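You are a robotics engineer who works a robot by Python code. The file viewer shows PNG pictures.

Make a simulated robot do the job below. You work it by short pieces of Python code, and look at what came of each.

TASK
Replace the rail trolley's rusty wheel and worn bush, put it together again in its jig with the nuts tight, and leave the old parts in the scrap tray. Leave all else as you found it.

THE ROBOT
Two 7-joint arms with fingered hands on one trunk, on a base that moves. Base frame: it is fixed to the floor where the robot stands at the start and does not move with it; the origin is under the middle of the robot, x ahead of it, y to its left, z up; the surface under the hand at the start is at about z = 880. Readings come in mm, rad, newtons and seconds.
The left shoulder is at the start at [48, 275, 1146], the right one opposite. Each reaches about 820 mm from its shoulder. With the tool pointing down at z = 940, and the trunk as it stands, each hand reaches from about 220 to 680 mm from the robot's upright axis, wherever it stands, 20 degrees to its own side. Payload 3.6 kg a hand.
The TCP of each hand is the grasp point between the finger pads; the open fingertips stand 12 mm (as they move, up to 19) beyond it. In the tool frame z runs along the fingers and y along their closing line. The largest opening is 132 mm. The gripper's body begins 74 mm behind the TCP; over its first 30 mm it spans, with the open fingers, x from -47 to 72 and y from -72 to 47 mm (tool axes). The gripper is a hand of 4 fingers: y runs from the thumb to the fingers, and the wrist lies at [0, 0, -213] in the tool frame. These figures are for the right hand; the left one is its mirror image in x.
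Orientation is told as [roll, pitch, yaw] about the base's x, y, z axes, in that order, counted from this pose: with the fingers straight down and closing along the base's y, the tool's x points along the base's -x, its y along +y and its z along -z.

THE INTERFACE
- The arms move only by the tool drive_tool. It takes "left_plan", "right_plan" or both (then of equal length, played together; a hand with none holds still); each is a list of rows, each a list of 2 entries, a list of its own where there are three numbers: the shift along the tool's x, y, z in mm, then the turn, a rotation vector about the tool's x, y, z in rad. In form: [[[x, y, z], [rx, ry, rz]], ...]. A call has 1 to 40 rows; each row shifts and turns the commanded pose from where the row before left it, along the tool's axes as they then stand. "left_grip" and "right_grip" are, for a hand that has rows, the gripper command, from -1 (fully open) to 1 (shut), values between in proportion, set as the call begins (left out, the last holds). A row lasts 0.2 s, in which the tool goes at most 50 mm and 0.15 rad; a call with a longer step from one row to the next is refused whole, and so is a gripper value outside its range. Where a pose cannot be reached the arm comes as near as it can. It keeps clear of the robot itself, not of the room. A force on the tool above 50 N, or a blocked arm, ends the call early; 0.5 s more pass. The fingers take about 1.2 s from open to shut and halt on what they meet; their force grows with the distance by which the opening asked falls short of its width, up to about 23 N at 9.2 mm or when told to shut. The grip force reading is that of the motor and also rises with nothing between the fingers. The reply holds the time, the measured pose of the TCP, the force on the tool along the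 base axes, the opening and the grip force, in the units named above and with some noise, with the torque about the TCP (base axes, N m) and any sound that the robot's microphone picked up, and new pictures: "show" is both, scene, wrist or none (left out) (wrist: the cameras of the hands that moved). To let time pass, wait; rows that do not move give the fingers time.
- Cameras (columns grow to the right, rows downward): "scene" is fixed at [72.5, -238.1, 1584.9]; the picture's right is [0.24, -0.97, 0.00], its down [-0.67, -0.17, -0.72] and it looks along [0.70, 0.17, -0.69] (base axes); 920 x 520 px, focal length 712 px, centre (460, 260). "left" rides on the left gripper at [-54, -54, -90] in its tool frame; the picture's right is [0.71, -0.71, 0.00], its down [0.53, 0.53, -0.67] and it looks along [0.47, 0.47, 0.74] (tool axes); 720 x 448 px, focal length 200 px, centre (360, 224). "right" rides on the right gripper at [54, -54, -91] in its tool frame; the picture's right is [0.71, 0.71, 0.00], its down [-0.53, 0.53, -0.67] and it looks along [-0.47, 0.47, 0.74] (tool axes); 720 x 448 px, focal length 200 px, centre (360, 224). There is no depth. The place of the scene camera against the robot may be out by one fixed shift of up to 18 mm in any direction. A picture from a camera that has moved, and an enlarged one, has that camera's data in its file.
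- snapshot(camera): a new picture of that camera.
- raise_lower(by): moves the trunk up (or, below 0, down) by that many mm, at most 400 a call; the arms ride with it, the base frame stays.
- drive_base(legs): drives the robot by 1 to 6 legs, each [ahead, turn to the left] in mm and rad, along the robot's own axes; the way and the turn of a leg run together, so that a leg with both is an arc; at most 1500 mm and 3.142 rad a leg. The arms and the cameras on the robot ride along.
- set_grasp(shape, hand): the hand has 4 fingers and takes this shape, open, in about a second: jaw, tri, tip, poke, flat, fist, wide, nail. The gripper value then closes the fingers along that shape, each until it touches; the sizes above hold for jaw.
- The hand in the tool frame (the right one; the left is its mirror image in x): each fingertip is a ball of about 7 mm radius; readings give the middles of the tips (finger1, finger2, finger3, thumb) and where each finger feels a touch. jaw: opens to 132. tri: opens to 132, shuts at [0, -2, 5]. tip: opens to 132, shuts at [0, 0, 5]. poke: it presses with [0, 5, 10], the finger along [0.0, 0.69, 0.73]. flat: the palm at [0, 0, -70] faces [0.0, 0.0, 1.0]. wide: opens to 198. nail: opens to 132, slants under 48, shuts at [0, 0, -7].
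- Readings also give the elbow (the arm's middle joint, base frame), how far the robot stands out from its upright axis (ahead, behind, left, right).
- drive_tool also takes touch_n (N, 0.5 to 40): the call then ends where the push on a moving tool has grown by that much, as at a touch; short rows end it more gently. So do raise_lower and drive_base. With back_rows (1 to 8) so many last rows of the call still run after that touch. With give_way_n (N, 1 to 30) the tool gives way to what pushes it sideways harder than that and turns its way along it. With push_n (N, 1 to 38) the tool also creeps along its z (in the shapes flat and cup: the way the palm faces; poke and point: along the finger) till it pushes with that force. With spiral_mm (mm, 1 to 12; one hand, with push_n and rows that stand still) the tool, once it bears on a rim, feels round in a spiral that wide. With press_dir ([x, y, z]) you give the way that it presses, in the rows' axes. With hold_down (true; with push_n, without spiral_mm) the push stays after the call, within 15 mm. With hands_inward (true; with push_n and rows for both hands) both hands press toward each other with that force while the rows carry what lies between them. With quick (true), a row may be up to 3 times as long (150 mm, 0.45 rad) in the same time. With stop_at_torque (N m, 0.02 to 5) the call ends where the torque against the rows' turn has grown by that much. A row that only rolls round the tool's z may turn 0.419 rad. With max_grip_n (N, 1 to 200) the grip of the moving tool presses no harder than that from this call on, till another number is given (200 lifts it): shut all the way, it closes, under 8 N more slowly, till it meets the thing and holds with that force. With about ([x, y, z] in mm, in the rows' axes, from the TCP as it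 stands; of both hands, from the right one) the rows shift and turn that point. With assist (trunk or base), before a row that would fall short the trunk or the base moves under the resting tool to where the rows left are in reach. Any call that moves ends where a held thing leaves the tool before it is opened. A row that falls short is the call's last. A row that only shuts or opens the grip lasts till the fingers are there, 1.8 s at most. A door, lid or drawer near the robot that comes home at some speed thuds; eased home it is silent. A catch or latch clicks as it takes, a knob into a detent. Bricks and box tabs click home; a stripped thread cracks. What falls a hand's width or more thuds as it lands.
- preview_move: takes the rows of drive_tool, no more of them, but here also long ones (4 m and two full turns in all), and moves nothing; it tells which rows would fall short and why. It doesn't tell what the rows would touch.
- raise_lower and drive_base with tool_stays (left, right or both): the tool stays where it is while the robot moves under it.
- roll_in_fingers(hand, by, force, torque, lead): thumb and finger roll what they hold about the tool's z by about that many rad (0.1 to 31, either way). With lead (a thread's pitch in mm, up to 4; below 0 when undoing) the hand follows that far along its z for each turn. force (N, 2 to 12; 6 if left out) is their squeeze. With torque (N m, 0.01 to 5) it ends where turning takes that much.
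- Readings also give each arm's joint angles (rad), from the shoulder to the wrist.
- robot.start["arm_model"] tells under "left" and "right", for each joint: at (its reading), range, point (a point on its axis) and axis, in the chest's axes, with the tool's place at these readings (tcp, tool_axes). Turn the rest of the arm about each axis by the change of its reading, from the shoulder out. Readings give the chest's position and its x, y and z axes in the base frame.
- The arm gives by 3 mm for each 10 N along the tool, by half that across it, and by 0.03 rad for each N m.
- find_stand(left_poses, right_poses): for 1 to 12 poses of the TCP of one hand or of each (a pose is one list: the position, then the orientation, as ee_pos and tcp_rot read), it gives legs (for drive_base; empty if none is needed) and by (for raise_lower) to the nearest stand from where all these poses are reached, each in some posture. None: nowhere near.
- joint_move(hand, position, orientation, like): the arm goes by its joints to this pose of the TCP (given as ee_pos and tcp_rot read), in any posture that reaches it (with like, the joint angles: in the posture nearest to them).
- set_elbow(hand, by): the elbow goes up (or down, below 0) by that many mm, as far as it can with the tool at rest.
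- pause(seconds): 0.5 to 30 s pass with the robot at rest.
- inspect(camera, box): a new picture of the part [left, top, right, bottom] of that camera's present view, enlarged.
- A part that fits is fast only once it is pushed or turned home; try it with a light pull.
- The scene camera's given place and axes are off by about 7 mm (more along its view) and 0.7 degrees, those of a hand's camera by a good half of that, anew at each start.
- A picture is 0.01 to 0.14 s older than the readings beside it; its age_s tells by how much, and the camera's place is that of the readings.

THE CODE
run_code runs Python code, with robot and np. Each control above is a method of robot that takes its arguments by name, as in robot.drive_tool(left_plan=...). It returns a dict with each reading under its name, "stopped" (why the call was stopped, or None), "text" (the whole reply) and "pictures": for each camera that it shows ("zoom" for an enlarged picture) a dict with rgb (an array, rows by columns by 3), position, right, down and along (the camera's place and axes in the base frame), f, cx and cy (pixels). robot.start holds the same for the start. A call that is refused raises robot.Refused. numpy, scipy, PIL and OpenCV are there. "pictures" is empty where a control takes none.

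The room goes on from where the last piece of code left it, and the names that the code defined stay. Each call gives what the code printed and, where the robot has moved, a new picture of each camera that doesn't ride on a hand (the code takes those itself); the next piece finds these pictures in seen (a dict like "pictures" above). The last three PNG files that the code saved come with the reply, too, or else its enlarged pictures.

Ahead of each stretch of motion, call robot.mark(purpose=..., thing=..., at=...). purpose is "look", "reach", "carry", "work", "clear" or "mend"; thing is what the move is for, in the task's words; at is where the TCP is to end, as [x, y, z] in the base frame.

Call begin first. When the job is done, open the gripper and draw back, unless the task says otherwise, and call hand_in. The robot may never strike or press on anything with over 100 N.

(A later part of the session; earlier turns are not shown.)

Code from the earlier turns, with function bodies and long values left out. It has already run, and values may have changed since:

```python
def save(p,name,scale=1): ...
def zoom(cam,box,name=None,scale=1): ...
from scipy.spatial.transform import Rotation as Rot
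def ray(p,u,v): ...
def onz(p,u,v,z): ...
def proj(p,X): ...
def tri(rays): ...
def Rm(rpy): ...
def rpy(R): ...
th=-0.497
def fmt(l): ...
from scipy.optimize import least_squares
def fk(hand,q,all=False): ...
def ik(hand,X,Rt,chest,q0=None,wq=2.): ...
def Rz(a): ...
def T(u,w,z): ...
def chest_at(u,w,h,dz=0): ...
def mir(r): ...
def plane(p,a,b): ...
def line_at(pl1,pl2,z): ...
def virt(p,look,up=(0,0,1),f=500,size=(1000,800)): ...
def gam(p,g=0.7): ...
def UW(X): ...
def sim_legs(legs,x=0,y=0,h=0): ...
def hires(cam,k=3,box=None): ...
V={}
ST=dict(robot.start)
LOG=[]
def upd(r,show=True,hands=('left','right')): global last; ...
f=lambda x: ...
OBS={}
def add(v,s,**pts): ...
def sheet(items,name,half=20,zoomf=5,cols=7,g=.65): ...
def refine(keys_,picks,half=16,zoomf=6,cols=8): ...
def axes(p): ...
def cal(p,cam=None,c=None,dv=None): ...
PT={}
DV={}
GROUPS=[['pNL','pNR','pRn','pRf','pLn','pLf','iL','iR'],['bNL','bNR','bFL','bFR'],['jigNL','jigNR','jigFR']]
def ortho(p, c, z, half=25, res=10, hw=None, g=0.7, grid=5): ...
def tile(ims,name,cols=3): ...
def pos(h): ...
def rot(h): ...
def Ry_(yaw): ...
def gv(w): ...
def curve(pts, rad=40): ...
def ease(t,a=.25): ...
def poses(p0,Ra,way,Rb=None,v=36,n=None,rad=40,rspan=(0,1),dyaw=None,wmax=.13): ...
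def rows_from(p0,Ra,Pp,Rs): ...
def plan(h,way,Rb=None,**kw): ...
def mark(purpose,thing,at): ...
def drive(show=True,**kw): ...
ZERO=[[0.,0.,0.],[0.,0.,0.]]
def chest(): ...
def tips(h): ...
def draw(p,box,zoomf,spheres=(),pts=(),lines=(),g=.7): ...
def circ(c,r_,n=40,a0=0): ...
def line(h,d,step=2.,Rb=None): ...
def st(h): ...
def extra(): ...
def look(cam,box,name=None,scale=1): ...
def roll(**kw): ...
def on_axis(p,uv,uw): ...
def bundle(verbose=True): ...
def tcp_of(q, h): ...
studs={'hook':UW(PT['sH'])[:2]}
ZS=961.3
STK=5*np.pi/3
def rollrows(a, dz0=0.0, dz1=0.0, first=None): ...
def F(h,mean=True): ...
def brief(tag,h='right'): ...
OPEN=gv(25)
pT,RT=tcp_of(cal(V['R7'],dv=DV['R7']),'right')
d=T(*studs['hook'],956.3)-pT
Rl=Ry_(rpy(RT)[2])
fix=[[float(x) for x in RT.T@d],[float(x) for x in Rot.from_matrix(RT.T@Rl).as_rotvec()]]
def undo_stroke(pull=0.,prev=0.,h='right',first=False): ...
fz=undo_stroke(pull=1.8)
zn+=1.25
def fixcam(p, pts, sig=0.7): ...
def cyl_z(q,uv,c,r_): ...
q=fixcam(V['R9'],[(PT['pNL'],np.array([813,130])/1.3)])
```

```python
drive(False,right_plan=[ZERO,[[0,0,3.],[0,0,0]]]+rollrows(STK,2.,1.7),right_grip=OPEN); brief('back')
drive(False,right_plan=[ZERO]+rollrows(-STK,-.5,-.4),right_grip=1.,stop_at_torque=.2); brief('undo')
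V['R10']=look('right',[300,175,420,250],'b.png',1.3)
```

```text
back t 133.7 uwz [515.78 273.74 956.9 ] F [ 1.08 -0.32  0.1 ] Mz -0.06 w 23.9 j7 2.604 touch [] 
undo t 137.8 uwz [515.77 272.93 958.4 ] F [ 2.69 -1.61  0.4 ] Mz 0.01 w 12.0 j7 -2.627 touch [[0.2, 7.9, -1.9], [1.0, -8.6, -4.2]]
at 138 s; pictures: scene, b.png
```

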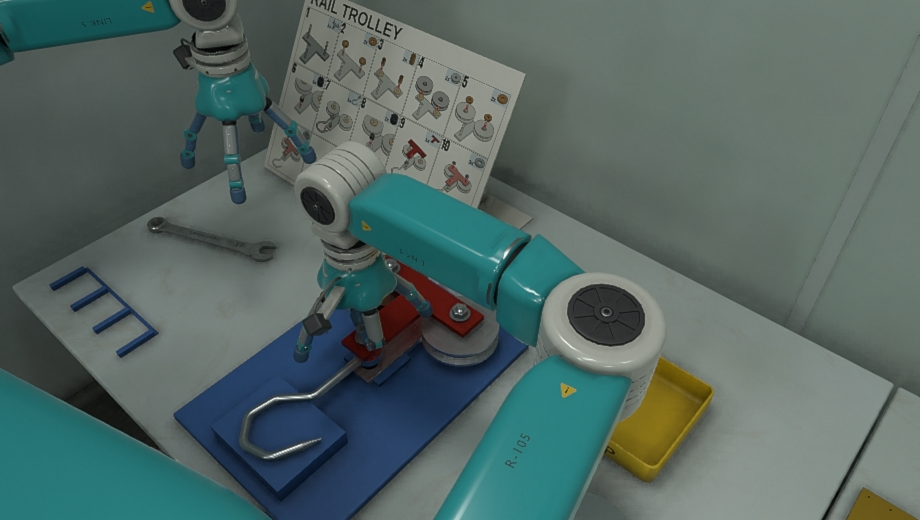

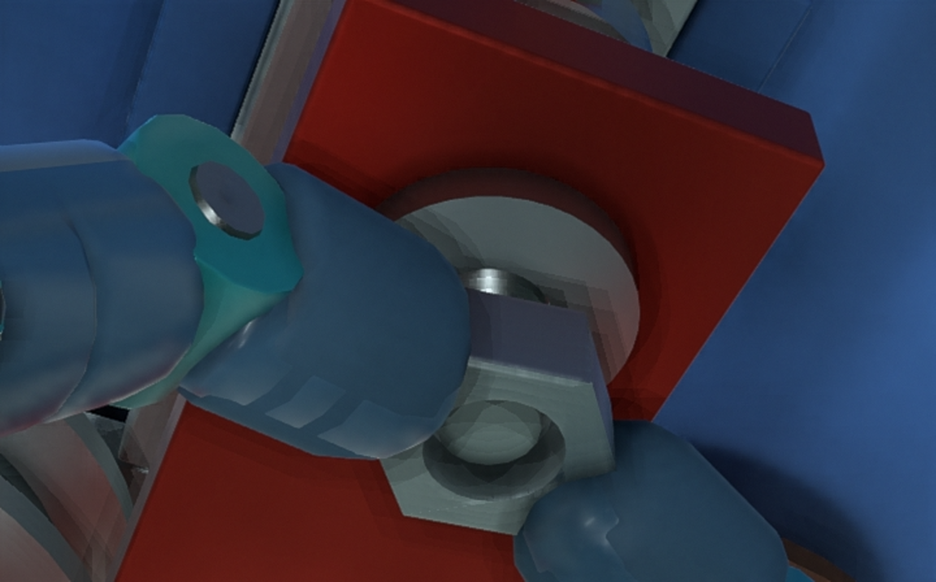

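```python
q=fixcam(V['R10'],[(PT['pNL'],np.array([824,163])/1.3)])
print(UW(tcp_of(q,'right')[0]))
print([cyl_z(q,np.array(uv)/1.3,PT['sH'],9.7) for uv in [(591,384),(588,312)]],'washer',[cyl_z(q,np.array(uv)/1.3,PT['sH'],12) for uv in [(492,196),(492,168)]])
q['position']
def on_axis2(q,uv,c):
    o,d=ray(q,*uv); t=((c-o)[:2]@d[:2])/(d[:2]@d[:2]); X=o+t*d
    return round(X[2],2),UW(X-c)[:2]
print('nut top R10',on_axis2(q,np.array([494,449])/1.3,PT['sH']))
q9=fixcam(V['R9'],[(PT['pNL'],np.array([813,130])/1.3)]);print('nut top R9',on_axis2(q9,np.array([494,401])/1.3,PT['sH']))
q8=fixcam(V['R8'],[(PT['pNR'],np.array([915,95])/1.6)]);print('nut top R8',on_axis2(q8,np.array([590,545])/1.6,PT['sH']),UW(tcp_of(q8,'right')[0]))
q6=fixcam(V['R6'],[(PT['pNL'],np.array([1029,173])/1.6)]);print('nut top R6',on_axis2(q6,np.array([626,479])/1.6,PT['sH']))
```

```text
[516.08 273.83 958.27]
[np.float64(963.92), np.float64(955.31)] washer [np.float64(948.2), np.float64(944.38)]
nut top R10 (np.float64(963.92), array([-0.08,  0.18]))
nut top R9 (np.float64(963.8), array([-0.07,  0.16]))
nut top R8 (np.float64(960.16), array([ 0.39, -0.05])) [514.72 273.32 956.14]
nut top R6 (np.float64(960.3), array([ 0.05, -0.1 ]))
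at 138 s; pictures: none, as the robot has not moved
```

```python
drive(False,right_plan=[[[0,0,-1.],[0,0,0]]]*3+[ZERO]*2,touch_n=7); brief('lift'); extra()
V['R10']=look('right',[300,175,420,250],'b.png',1.3)
```

```text
lift t 139.0 uwz [515.07 273.58 961.2 ] F [ 0.94  0.51 -0.27] Mz 0.02 w 11.9 j7 -2.625 touch [[-0.1, 7.8, -2.3], [-0.1, -8.8, -4.4]] 
    left_mean force: [0.13, 0.0, -0.12]
    right_mean force: [1.07, 0.0, -0.27]
    right_touch: [-, [-0.1, 7.8, -2.3], -, [-0.1, -8.8, -4.4]]
at 139 s; pictures: scene, b.png
```

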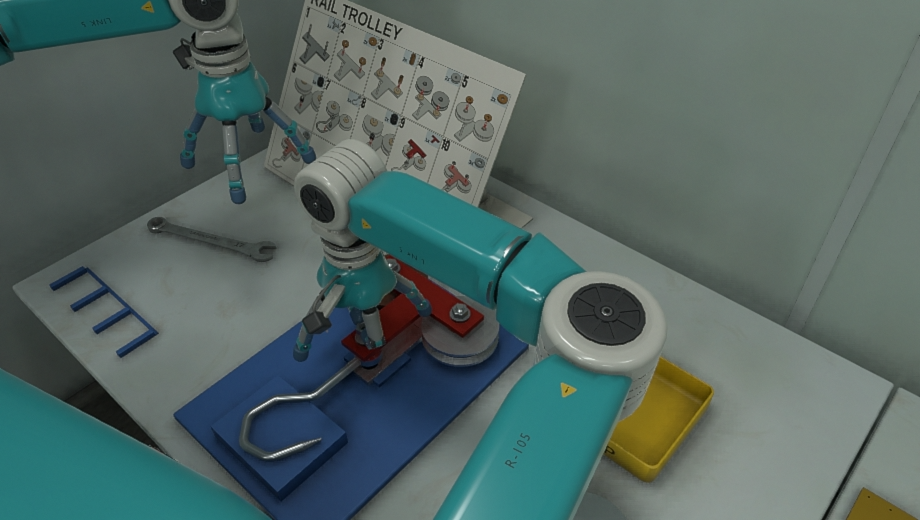

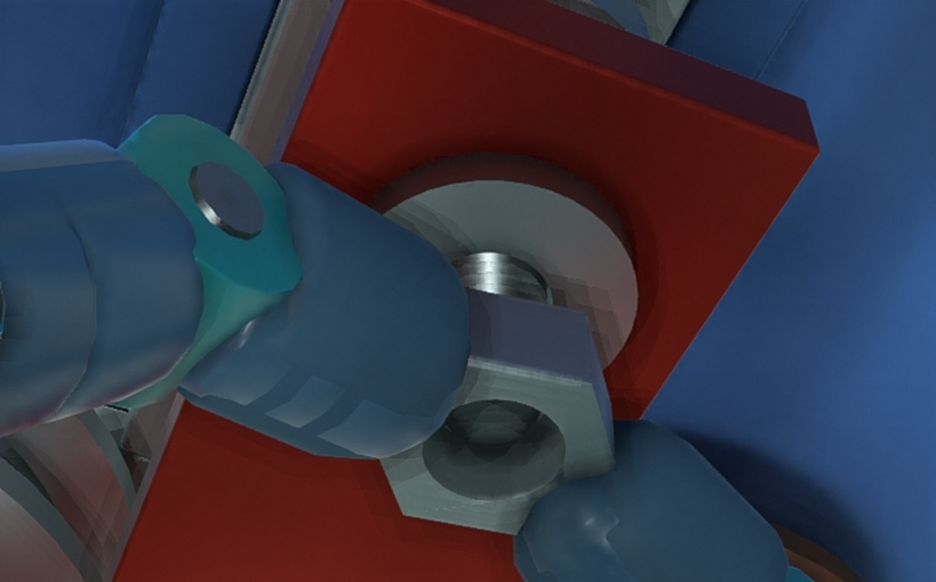

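```python
print(ST['right_fingertips'])
YP=th+np.pi; ZJ=890.8
PARK={'hook':(462,182,ZJ)}
def yaw_now(h):
    y=ST[h+'_tcp_rot'][2]; j=ST[h+'_joint angles'][6]
    ref=(2.6-j) if h=='right' else (j+.3)
    return y+2*np.pi*np.round((ref-y)/(2*np.pi))
def go(h,way,yaw=None,**kw):
    y0=yaw_now(h); yaw=y0 if yaw is None else yaw
    return plan(h,way,Ry_(yaw),dyaw=yaw-y0,**kw)
u_,w_,z_=PARK['hook']
mark('carry','hook nut',T(u_,w_,z_+2.7))
p=pos('right')
drive(False,right_plan=[[[0,0,-3.],[0,0,0]],[[0,0,-5.],[0,0,0]]]); 
p=pos('right')
pl=go('right',[p+[0,0,22],T(u_,w_,990),T(u_,w_,z_+16)],YP,n=30,rspan=(0.02,.85),rad=[10,30])
print(max(np.linalg.norm(r[1]) for r in pl))
Pp,Rs=poses(p,rot('right'),[p+[0,0,22],T(u_,w_,990),T(u_,w_,z_+16)],Ry_(YP),dyaw=YP-yaw_now('right'),n=30,rspan=(0.02,.85),rad=[10,30])
for a,b in list(zip(Pp,Rs))[::3]: print(UW(a),round(np.degrees(rpy(b)[2]-th)))
```

```text
[[74.8, -0.6, 4.2], [-0.7, 11.8, -7.1], [-74.5, -0.1, 3.8], [-0.5, -14.0, -6.5]]
0.1472874413971793
[514.8  273.66 970.48] -23
[514.8  273.66 979.19] -30
[509.65 264.72 991.71] -50
[496.68 242.2  991.25] -75
[483.64 219.56 990.78] -101
[470.69 197.09 988.54] -126
[462.49 182.85 969.9 ] -151
[462.   182.   943.83] 188
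[462.   182.   921.32] 180
[462.   182.   909.12] 180
at 140 s; pictures: scene
```

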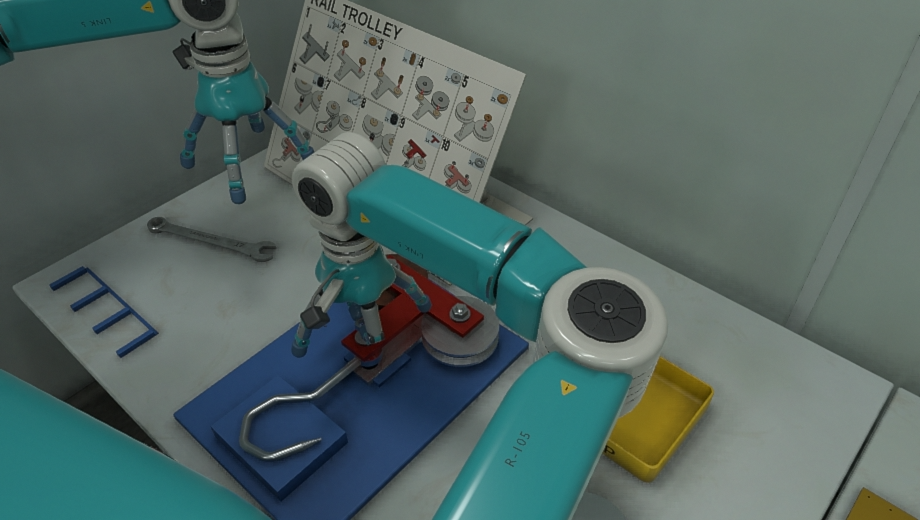

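```python
drive(False,right_plan=pl,max_grip_n=8); brief('carry'); print(ST['right_fingertips'],ST['right_finger_force'])
V['R11']=look('right',[240,130,480,280],'b.png',1.3)
```

```text
carry t 145.9 uwz [461.63 180.2  907.3 ] F [-0.34 -0.64 -0.6 ] Mz -0.05 w 12.0 j7 0.323 touch [[0.4, 8.6, -6.7], [-1.4, -9.4, -7.3]] 
[[74.8, -0.6, 4.2], [-0.7, 11.8, -7.1], [-74.5, -0.1, 3.8], [0.4, -14.2, -7.3]] 7.7
at 146 s; pictures: scene, b.png
```

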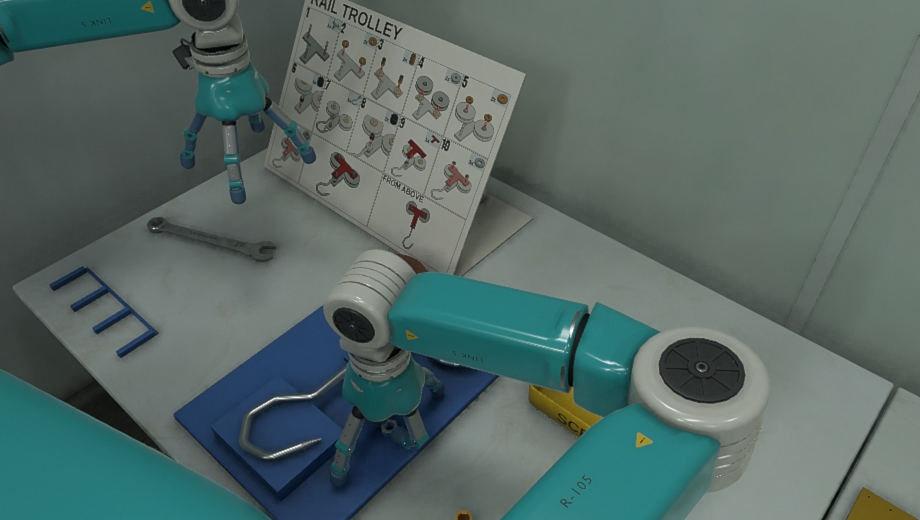

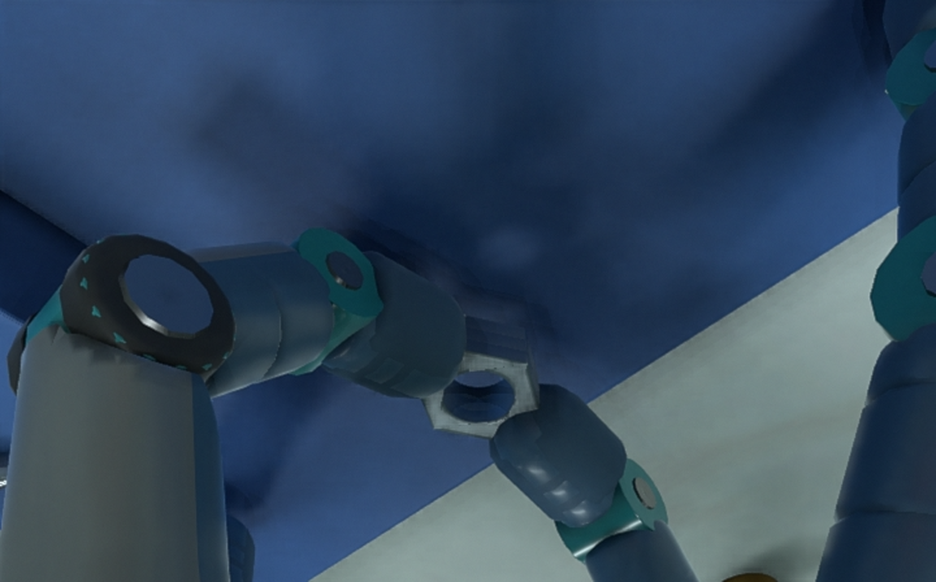

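```python
drive(False,right_plan=[[[0,0,1.],[0,0,0]]]*3+[ZERO]*2,right_grip=gv(9.5)); brief('ease'); print(ST['right_fingertips'],ST['right_finger_force'])
V['R11']=look('right',[240,130,480,280],'b.png',1.3)
```

```text
ease t 147.0 uwz [462.72 182.39 904.9 ] F [-0.13  0.01  0.  ] Mz -0.03 w 12.1 j7 0.321 touch [[0.3, 8.7, -6.6], [-0.8, -9.6, -6.7]] 
[[74.8, -0.6, 4.2], [-0.7, 11.8, -7.1], [-74.5, -0.1, 3.8], [0.4, -14.2, -7.3]] 6.3
at 147 s; pictures: scene, b.png
```

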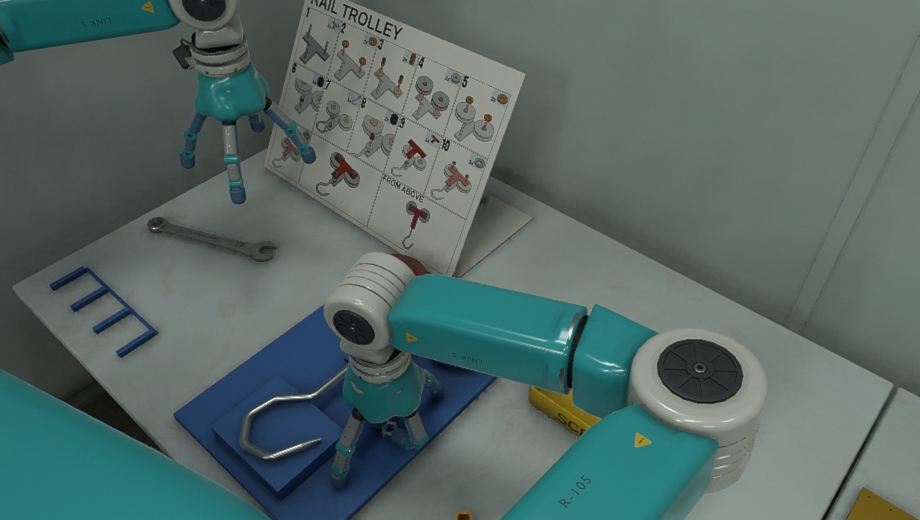

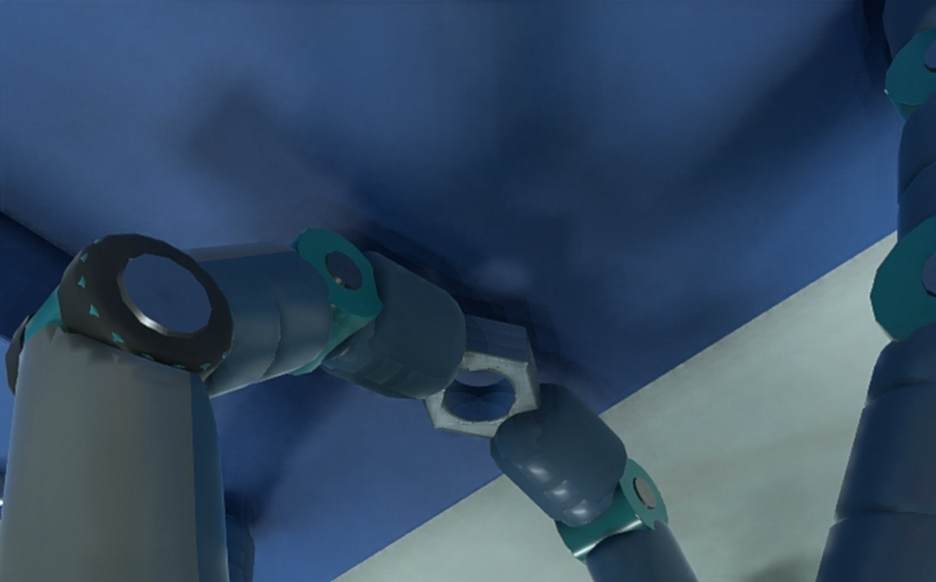

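```python
drive(False,right_plan=[[[0,0,1.5],[0,0,0]]]*8,touch_n=5); brief('down'); print(ST['right_fingertips'],ST['right_finger_force'],last.get('right_touch'))
V['R11']=look('right',[240,130,480,280],'b.png',1.3)
```

```text
down t 148.6 uwz [462.21 181.65 901.3 ] F [-0.19  0.35  2.8 ] Mz 0.0 w 12.1 j7 0.325 touch [[76.0, 0.1, 9.1], [-0.3, 7.8, -5.8], [-76.0, -0.1, 9.2], [-0.2, -8.4, -6.6]] stopped in row 5 (right hand): the force on the tool changed by as much as was asked; the commanded pose now lies on the row's line, as far along as the tool got
[[76.0, 0.1, 3.5], [-0.7, 11.8, -7.1], [-76.7, -0.4, 4.1], [0.4, -14.2, -7.3]] 6.5 [[76.0, 0.1, 9.1], [-0.3, 7.8, -5.8], [-76.0, -0.1, 9.2], [-0.2, -8.4, -6.6]]
at 149 s; pictures: scene, b.png
```

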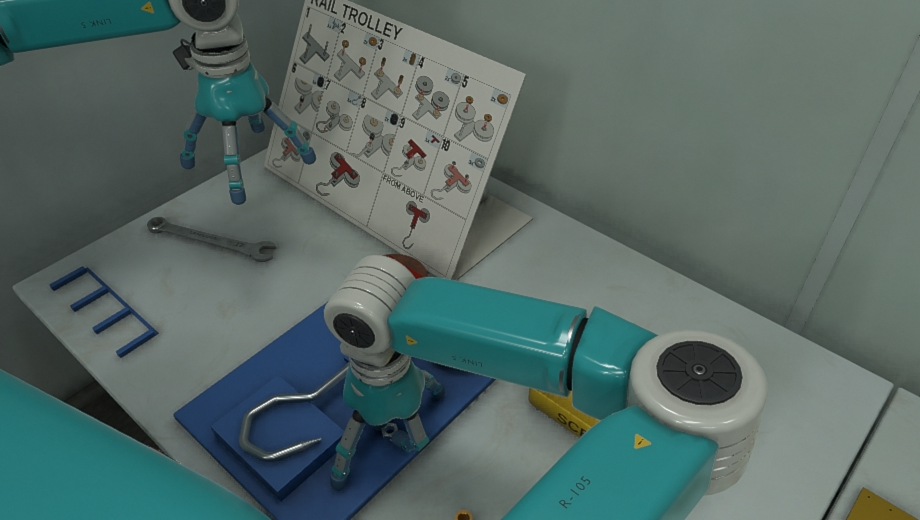

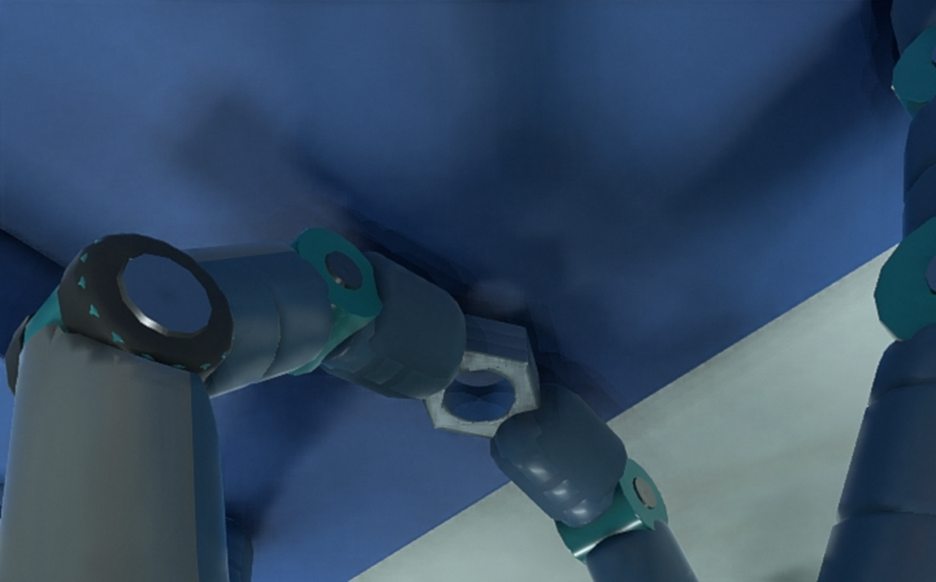

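```python
drive(False,right_plan=[[[0,0,1.5],[0,0,0]]]*6,touch_n=10); brief('down'); print(ST['right_fingertips'],ST['right_finger_force'],last.get('right_touch'))
V['R11']=look('right',[240,130,480,280],'b.png',1.3)
```

```text
down t 150.2 uwz [463.04 182.22 899.9 ] F [ 0.6  -0.47  4.2 ] Mz 0.01 w 12.1 j7 0.326 touch [[76.1, 0.8, 9.0], [-0.1, 8.6, -5.9], [-76.8, 0.0, 8.1], [-0.1, -8.5, -7.3]] stopped in row 6 (right hand): the force on the tool changed by as much as was asked; the commanded pose now lies on the row's line, as far along as the tool got
[[76.0, 0.1, 3.5], [-0.7, 11.8, -7.1], [-76.6, 0.1, 2.5], [0.4, -14.2, -7.3]] 7.3 [[76.1, 0.8, 9.0], [-0.1, 8.6, -5.9], [-76.8, 0.0, 8.1], [-0.1, -8.5, -7.3]]
at 150 s; pictures: scene, b.png
```

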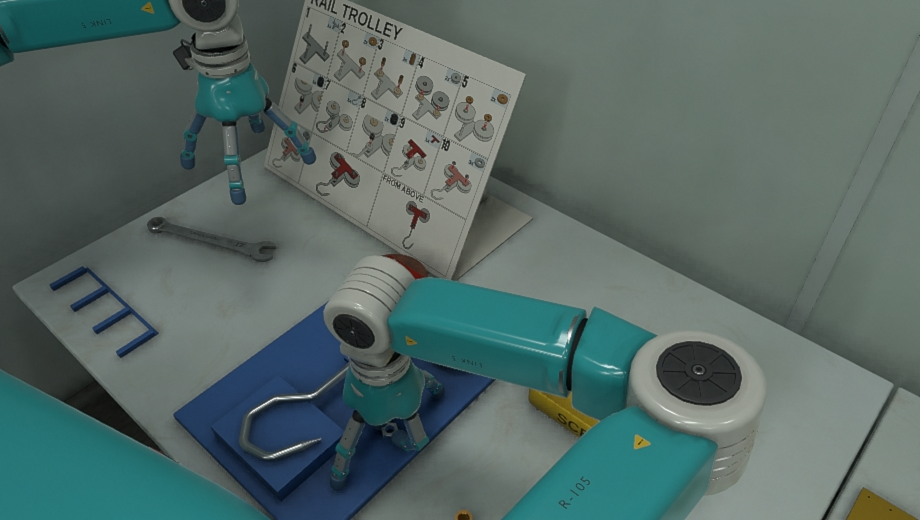

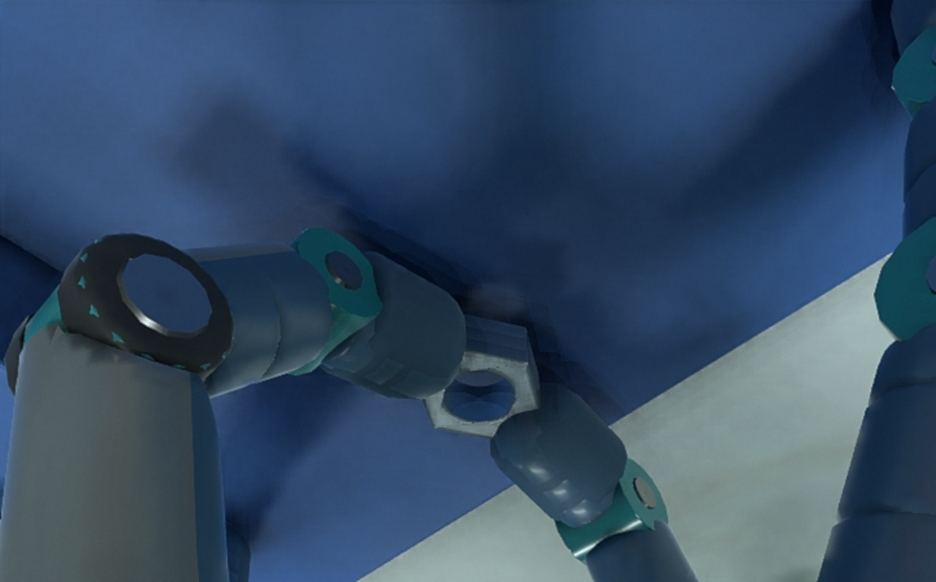

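```python
mark('clear','hook nut',T(462,182,900))
drive(False,right_plan=[[[0,0,-.4],[0,0,0]]]+[ZERO]*4,right_grip=gv(12.6)); brief('ease'); print(ST['right_fingertips'],ST['right_finger_force'],last.get('right_touch'));extra()
V['R11']=look('right',[240,130,480,280],'b.png',1.3)
```

```text
ease t 152.5 uwz [462.55 182.07 899.9 ] F [ 0.08 -0.16  3.12] Mz 0.02 w 13.2 j7 0.326 touch [[76.9, -0.2, 8.1], [-0.2, 8.4, -5.8], [-76.1, 0.1, 8.4], [0.1, -9.0, -6.3]] 
[[77.3, 0.2, 2.8], [-0.1, 13.5, -5.8], [-76.1, 0.3, 2.9], [0.4, -14.2, -7.3]] 0.1 [[76.9, -0.2, 8.1], [-0.2, 8.4, -5.8], [-76.1, 0.1, 8.4], [0.1, -9.0, -6.3]]
    left_mean force: [0.08, -0.05, -0.04]
    right_mean force: [-0.01, -0.18, 3.12]
    right_touch: [[76.9, -0.2, 8.1], [-0.2, 8.4, -5.8], [-76.1, 0.1, 8.4], [0.1, -9.0, -6.3]]
at 153 s; pictures: scene, b.png
```

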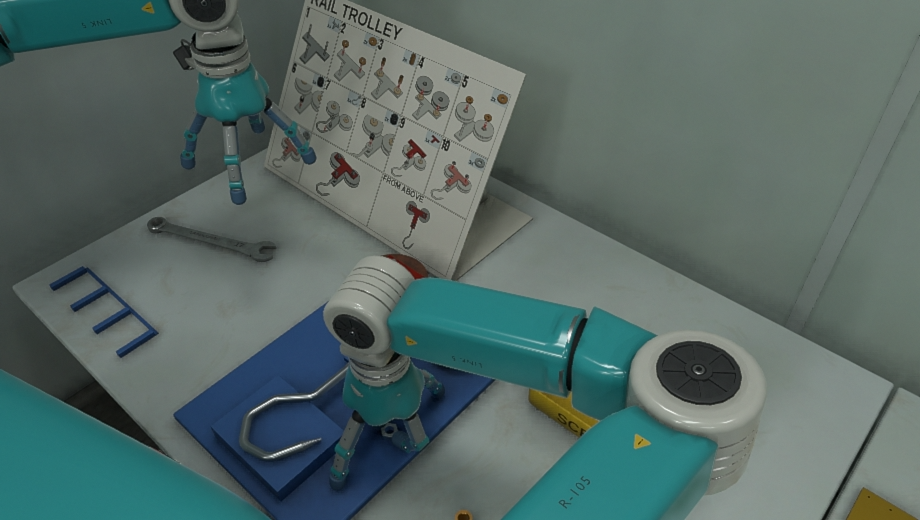

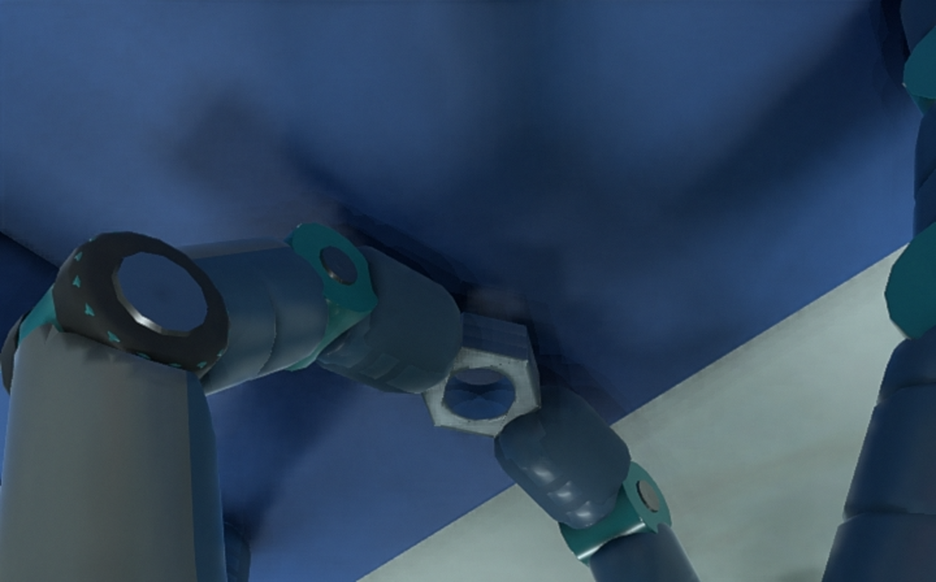

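```python
mark('carry','hook nut',T(462,182,893.5))
drive(False,right_plan=[[[0,0,-2.],[0,0,0]]]+[ZERO]*4); brief('ease'); print(ST['right_fingertips'],ST['right_finger_force'],last.get('right_touch'))
```

```text
ease t 153.7 uwz [462.7 181.8 902.8] F [0.03 0.22 0.75] Mz -0.05 w 13.3 j7 0.326 touch [[0.1, 7.6, -6.1], [0.2, -8.5, -7.5]] 
[[73.9, -0.2, 4.1], [-0.1, 13.5, -5.8], [-77.2, 0.1, 3.5], [0.4, -14.2, -7.3]] 0.1 [None, [0.1, 7.6, -6.1], None, [0.2, -8.5, -7.5]]
at 154 s; pictures: scene
```

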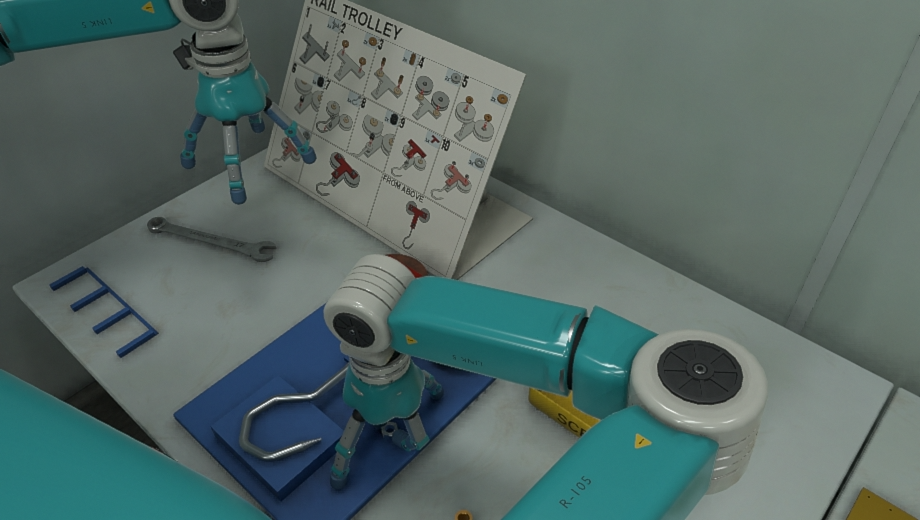

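```python
drive(False,right_plan=[[[0,0,1.6],[0,0,0]]]); 
mark('clear','hook nut',T(462,182,900))
drive(False,right_plan=[ZERO]*2,right_grip=gv(25)); brief('open'); print(ST['right_fingertips']);extra()
V['R11']=look('right',[240,130,480,280],'b.png',1.3)
```

```text
open t 155.5 uwz [462.82 181.99 900.2 ] F [-0.15  0.08  0.48] Mz -0.03 w 24.6 j7 0.325 touch [] 
[[96.2, -0.8, -8.7], [-0.2, 18.9, -6.6], [-90.7, -0.2, -4.8], [0.2, -19.4, -5.9]]
    left_mean force: [-0.04, 0.03, -0.03]
    right_mean force: [-0.1, 0.14, 0.48]
at 156 s; pictures: scene, b.png
```

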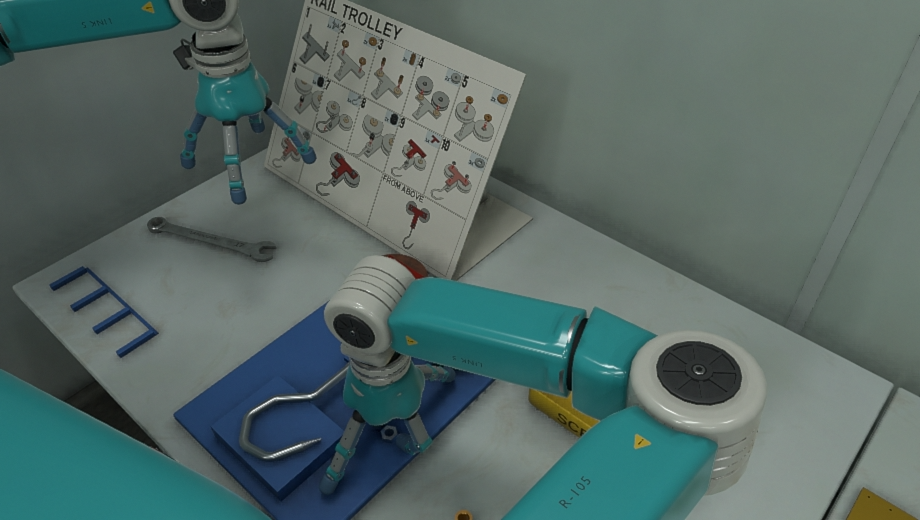

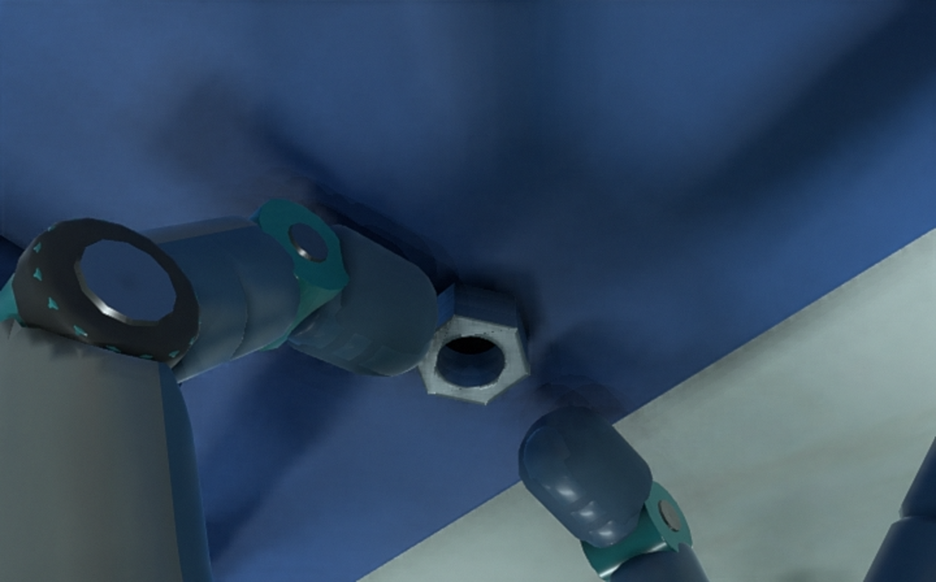

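```python
for e in LOG[3:]:
    if 'right_fingertips' in e: print(e['time_s'],e['right_ee_pos'][2],e['right_grip_width'],e['right_finger_force'],e['right_fingertips'][0],e['right_fingertips'][2])
```

```text
12.9 960.2 31.3 0.0 [95.4, -0.1, -7.7] [-95.6, 0.9, -8.3]
15.7 944.7 31.9 0.0 [95.4, -0.1, -7.7] [-95.6, 0.9, -8.3]
16.5 949.2 31.7 0.0 [95.4, -0.1, -7.7] [-95.6, 0.9, -8.3]
18.4 949.4 15.6 23.4 [80.9, 0.1, 2.5] [-81.3, -0.3, 0.7]
19.9 952.7 24.8 0.1 [92.0, 0.7, -6.7] [-96.2, 0.1, -9.8]
21.2 952.8 11.9 23.1 [88.0, -0.1, -2.1] [-91.4, 0.6, -4.8]
22.0 952.8 11.7 23.0 [80.8, -0.2, 2.7] [-80.6, -0.3, 2.7]
22.7 952.9 11.7 23.2 [80.8, -0.2, 2.7] [-75.9, -0.3, 3.3]
23.4 952.9 11.7 23.2 [80.8, -0.2, 2.7] [-74.9, -0.7, 3.8]
24.0 952.9 11.7 23.2 [80.8, -0.2, 2.7] [-74.9, -0.7, 3.8]
24.6 952.9 11.7 23.0 [80.8, -0.2, 2.7] [-74.9, -0.7, 3.8]
25.3 952.9 11.7 22.8 [80.8, -0.2, 2.7] [-74.9, -0.7, 3.8]
87.5 961.8 20.6 0.1 [91.8, -0.5, -5.4] [-95.6, 0.1, -9.4]
91.5 956.7 24.6 0.1 [96.0, -0.2, -8.8] [-95.6, 0.1, -9.4]
95.8 957.9 11.8 23.3 [76.5, -0.3, 4.0] [-74.8, 0.3, 4.5]
100.1 957.1 25.8 0.1 [95.3, 0.0, -8.5] [-96.1, -0.4, -9.2]
104.0 958.1 10.8 22.4 [74.5, 0.1, 4.5] [-74.7, 0.8, 3.9]
108.3 958.3 24.9 0.2 [92.8, -0.1, -5.8] [-92.6, 0.2, -6.6]
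112.7 960.7 12.6 23.2 [81.0, 0.4, 1.9] [-83.0, 0.1, 0.7]
117.0 959.3 25.0 0.1 [97.2, 0.2, -10.6] [-96.0, 0.0, -8.7]
120.9 961.9 10.2 23.0 [76.3, 0.4, 4.3] [-76.2, 0.0, 3.5]
125.1 961.8 24.7 0.0 [93.1, -0.7, -5.5] [-92.1, 0.1, -5.7]
129.3 964.2 9.9 23.5 [76.0, 0.2, 3.8] [-75.1, 0.1, 4.3]
133.7 956.9 23.9 0.1 [95.8, -0.6, -9.7] [-96.3, -0.5, -8.4]
137.8 958.4 12.0 22.9 [74.8, -0.6, 4.2] [-76.7, 0.1, 4.2]
139.0 961.2 11.9 23.2 [74.8, -0.6, 4.2] [-74.5, -0.1, 3.8]
139.8 969.9 11.9 22.8 [74.8, -0.6, 4.2] [-74.5, -0.1, 3.8]
145.9 907.3 12.0 7.7 [74.8, -0.6, 4.2] [-74.5, -0.1, 3.8]
147.0 904.9 12.1 6.3 [74.8, -0.6, 4.2] [-74.5, -0.1, 3.8]
148.6 901.3 12.1 6.5 [76.0, 0.1, 3.5] [-76.7, -0.4, 4.1]
150.2 899.9 12.1 7.3 [76.0, 0.1, 3.5] [-76.6, 0.1, 2.5]
152.5 899.9 13.2 0.1 [77.3, 0.2, 2.8] [-76.1, 0.3, 2.9]
153.7 902.8 13.3 0.1 [73.9, -0.2, 4.1] [-77.2, 0.1, 3.5]
154.4 902.2 12.9 0.1 [75.8, -0.4, 3.9] [-77.2, 0.1, 3.5]
155.5 900.2 24.6 0.0 [96.2, -0.8, -8.7] [-90.7, -0.2, -4.8]
at 156 s; pictures: none, as the robot has not moved
```

```python
q=cal(V['R11']); nut1=onz(q,470/1.3,361/1.3,899.6); print('nut1',UW(nut1))
Y0=th+np.pi/6
mark('reach','nut over the sound wheel',T(*studs['good'],959))
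p=pos('right')
pl=go('right',[p+[0,0,85],T(*studs['good'],1000)],Y0,n=28,rspan=(.12,1),rad=[45])
print(max(np.linalg.norm(r[1]) for r in pl))
Pp,Rs=poses(p,rot('right'),[p+[0,0,85],T(*studs['good'],1000)],Ry_(Y0),dyaw=Y0-yaw_now('right'),n=28,rspan=(.12,1),rad=[45])
for a,b in list(zip(Pp,Rs))[2::3]: print(UW(a),round(np.degrees(rpy(b)[2]-th)),UW(a+b@[95,0,0]),UW(a-b@[95,0,0]))
```

```text
nut1 [462.38 183.91 899.6 ]
0.1418508212386179
[462.82 181.99 907.15] 180 [557.82 182.31 907.24] [367.82 181.66 907.05]
[462.82 181.99 927.99] 176 [557.54 174.69 928.08] [368.1  189.28 927.9 ]
[465.02 182.44 959.42] 159 [553.84 148.72 959.5 ] [376.21 216.16 959.34]
[484.67 186.49 983.54] 135 [551.86 119.33 983.61] [417.49 253.66 983.48]
[515.51 192.85 990.3 ] 111 [548.97 103.94 990.35] [482.04 281.77 990.25]
[547.12 199.37 993.37] 86 [540.89 104.58 993.4 ] [553.34 294.17 993.33]
[578.72 205.89 996.43] 62 [533.92 122.12 996.45] [623.53 289.66 996.41]
[603.56 211.02 998.83] 41 [531.38 149.25 998.84] [675.74 272.78 998.83]
[614.85 213.34 999.93] 31 [533.13 164.9  999.93] [696.57 261.79 999.93]
at 156 s; pictures: none, as the robot has not moved
```

```python
drive(False,right_plan=pl,max_grip_n=200); brief('over')
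upd(robot.set_grasp(shape='jaw',hand='right'),False); brief('jaw')
V['R12']=look('right',[240,110,480,260],'b.png',1.6)
q=cal(V['R12']); print([ (k,proj(q,X)*1.6) for k,X in [('sG',T(*studs['good'],ZS)),('pRn',PT['pRn']),('pRf',PT['pRf']),('iR',PT['iR'])]])
```

```text
over t 161.3 uwz [ 614.85  213.59 1000.3 ] F [-0.09 -0.05 -0.6 ] Mz -0.01 w 24.6 j7 2.375 touch [] 
jaw t 162.2 uwz [ 614.76  213.55 1000.4 ] F [ 0.11 -0.62  0.5 ] Mz -0.01 w 128.9 j7 2.374 touch [] 
[('sG', array([580.82, 385.58])), ('pRn', array([671.12, 178.11])), ('pRf', array([427.48, 240.74])), ('iR', array([735.97, 486.43]))]
at 162 s; pictures: scene, b.png
```

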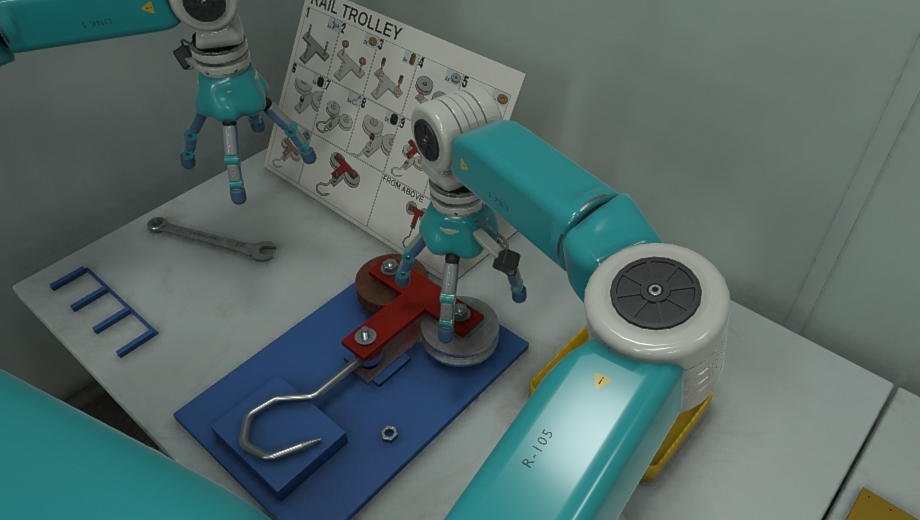

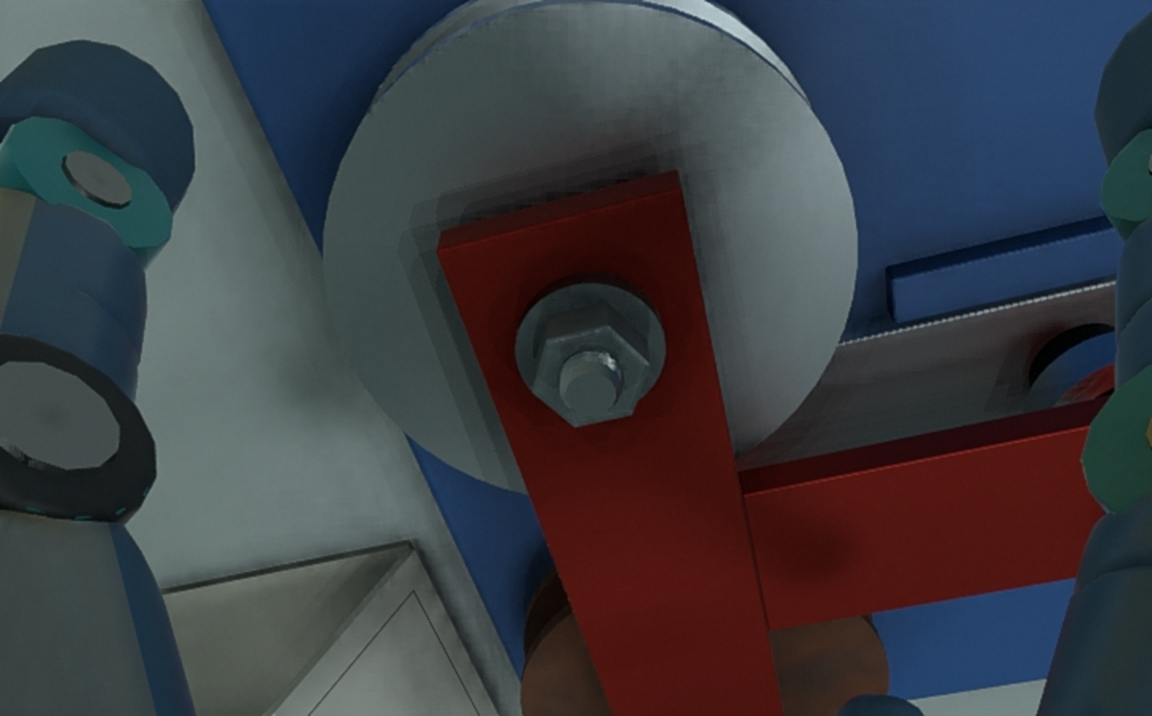

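```python
add('R12',1.6,sG=(592,396),pRn=(681,188),pRf=(438,252),iR=(744,494),iL=(769,630))
add('R8',1.6,pNR=(915,95),pNL=(919,557))
# good stud top from earlier views
o=np.array([893,514]); uw=np.array([615.5,212])+np.array([(540-514)/9,(900-893)/9])
c_old=T(uw[0],uw[1],955.5)
ks=[('R2','sG'),('L2','sG'),('R1','sG'),('S1','sR'),('L2','sR'),('R1','sR'),('R7','sR'),('S1','sH'),('R1','sH'),('L2','sH')]
PT['sG']=T(*studs['good'],ZS);PT['sR']=T(*studs['rusty'],ZS)
for v,k in ks: OBS[v,k]=proj(cal(V[v],dv=DV[v]),PT[k])
sheet([(f'{v} {k}',V[v],OBS[v,k]) for v,k in ks],'a.png',half=50,zoomf=3,cols=5)
```

```text
at 162 s; pictures: a.png
```

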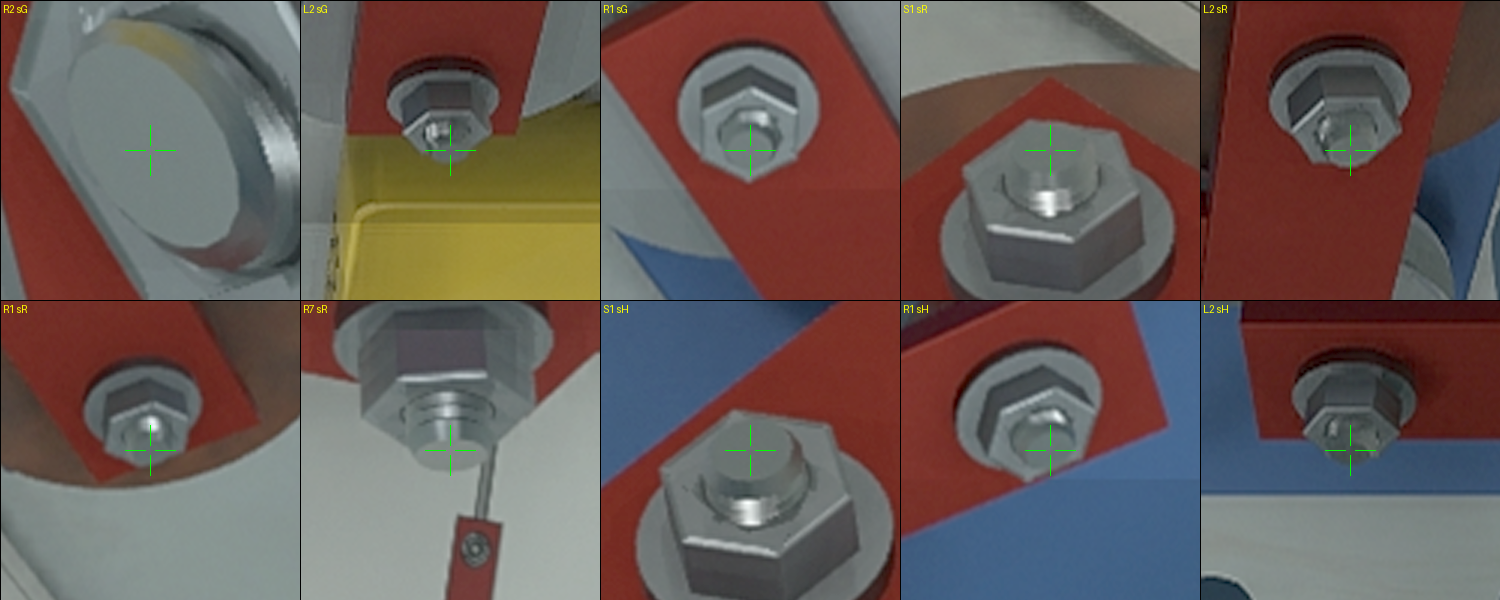

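```python
refine(ks,[(153,145),(448,148),(747,152),(1051,147),(1347,150),(147,451),(448,454),(753,449),(1040,453),(1352,447)],half=50,zoomf=3,cols=5)
GROUPS.append(['sH','sG','sR'])
bundle()
for k,n in(('sH','hook'),('sG','good'),('sR','rusty')): studs[n]=UW(PT[k])[:2]
pT,RT=tcp_of(cal(V['R12'],dv=DV['R12']),'right'); print('true',UW(pT),rpy(RT)*1e3,'read',UW(pos('right')),ST['right_tcp_rot'],Y0)
```

```text
rms 0.551296595240925 worst [(('R1', 'sH'), array([ 3.29, -0.82])), (('R1', 'iL'), array([-2.08,  0.63])), (('L3', 'sH'), array([-1.38,  1.77]))]
left [0.23 2.37 1.94] [-0.13 -0.08 -0.24] sd [0.78 1.11 1.  ] [0.14 0.12 0.12]
right [-2.47 -4.83 -3.72] [-0.16  0.16 -0.16] sd [0.62 0.8  0.97] [0.09 0.11 0.13]
scene [ 9.29 -7.93  2.25] [0.19 0.   0.9 ] sd [2.13 2.24 1.97] [0.14 0.14 0.11]
L0 [ 0.11  0.65 -0.33] [-0.15 -2.25 -0.96]; L1 [-0.52 -0.29  0.19] [-0.53  1.39  0.42]; L2 [ 0.12 -0.1  -0.  ] [ 0.14  0.4  -0.15]; L3 [-0.    0.37  0.16] [0.24 0.03 0.17]; R0 [0.73 0.35 0.02] [-0.58 -1.35 -0.95]; R1 [-0.91  0.35  0.21] [-1.39  0.42 -1.31]; R12 [ 0.93 -1.4  -0.35] [ 0.35 -0.97  0.35]; R2 [ 1.18  0.05 -1.08] [0.55 0.7  1.61]; R3 [-0.25  0.15  0.06] [-0.15  0.17  0.35]; R4 [-0.06  0.48  0.36] [-0.43 -0.08 -0.01]; R5 [-0.52 -0.6  -0.2 ] [0.13 0.62 0.46]; R7 [ 0.44 -0.01  0.64] [ 1.21 -0.25 -0.64]; R8 [-1.11 -0.08  0.17] [-0.06  1.04 -0.19]; S1 [ 0. -0.  0.] [0. 0. 0.]; 
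bFL [424.91 332.5  912.98] sd [0.48 0.49 1.  ]
iL [594.9  293.19 944.76] sd [0.56 0.55 0.96]
iR [594.93 253.34 944.74] sd [0.57 0.57 0.96]
jigNL [316.19 395.75 890.9 ] sd [0.66 0.78 1.16]
pLf [634.58 355.36 944.7 ] sd [0.64 0.62 0.96]
pLn [594.92 355.   944.68] sd [0.56 0.56 0.96]
pNL [493.61 292.75 944.72] sd [0.47 0.47 0.96]
pNR [493.78 253.32 944.67] sd [0.51 0.49 0.94]
pRf [634.93 191.9  944.71] sd [0.7  0.66 0.96]
pRn [595.74 191.73 944.75] sd [0.64 0.62 0.96]
sG [615.43 213.61 961.39] sd [0.63 0.62 0.97]
sH [515.62 273.39 961.35] sd [0.47 0.49 0.96]
sR [615.26 333.27 961.46] sd [0.62 0.58 0.97]
true [615.82 213.54 999.97] [-4.61  5.37 27.89] read [ 614.76  213.55 1000.4 ] [-0.006, 0.006, 0.029] 0.02659877559829882
at 162 s; pictures: none, as the robot has not moved
```

```python
def plan_from(p0,Ra,way,Rb=None,**kw): return rows_from(p0,Ra,*poses(p0,Ra,way,Rb,**kw))
drive(False,right_plan=plan_from(pT,RT,[T(*studs['good'],959.2)],Ry_(Y0),n=8),right_grip=gv(30)); brief('down'); print(ST['right_fingertips'])
V['R13']=look('right',[300,175,420,250],'a.png',1.3)
mark('work','nut over the sound wheel',T(*studs['good'],966.5))
drive(False,right_plan=[ZERO],right_grip=1.); brief('grip'); print(ST['right_fingertips'],ST['right_finger_force'])
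V['R14']=look('right',[300,175,420,250],'b.png',1.3)
V['L7']=look('left',[360,255,430,299],'c.png',1.3)
```

```text
down t 164.3 uwz [614.9  212.03 958.7 ] F [ 0.97  1.78 -0.5 ] Mz 0.0 w 34.0 j7 2.4 touch [[-1.4, 10.3, 2.6], [-10.7, 1.7, 6.1]] 
[[13.8, 0.0, 2.2], [-0.4, 14.5, 2.8], [-14.8, 0.4, 2.6], [0.1, -23.7, 3.6]]
grip t 165.2 uwz [614.21 212.68 960.7 ] F [-0.99  1.47  0.46] Mz 0.0 w 25.5 j7 2.4 touch [[7.3, 2.2, 7.1], [-1.2, 10.0, 6.2], [-9.2, 1.5, 5.6], [-1.1, -9.8, 7.0]] 
[[8.8, 0.8, 1.0], [-0.2, 11.9, 2.3], [-12.0, -0.5, 0.6], [0.2, -9.5, -0.4]] 22.5
at 165 s; pictures: scene, a.png, b.png, c.png
```

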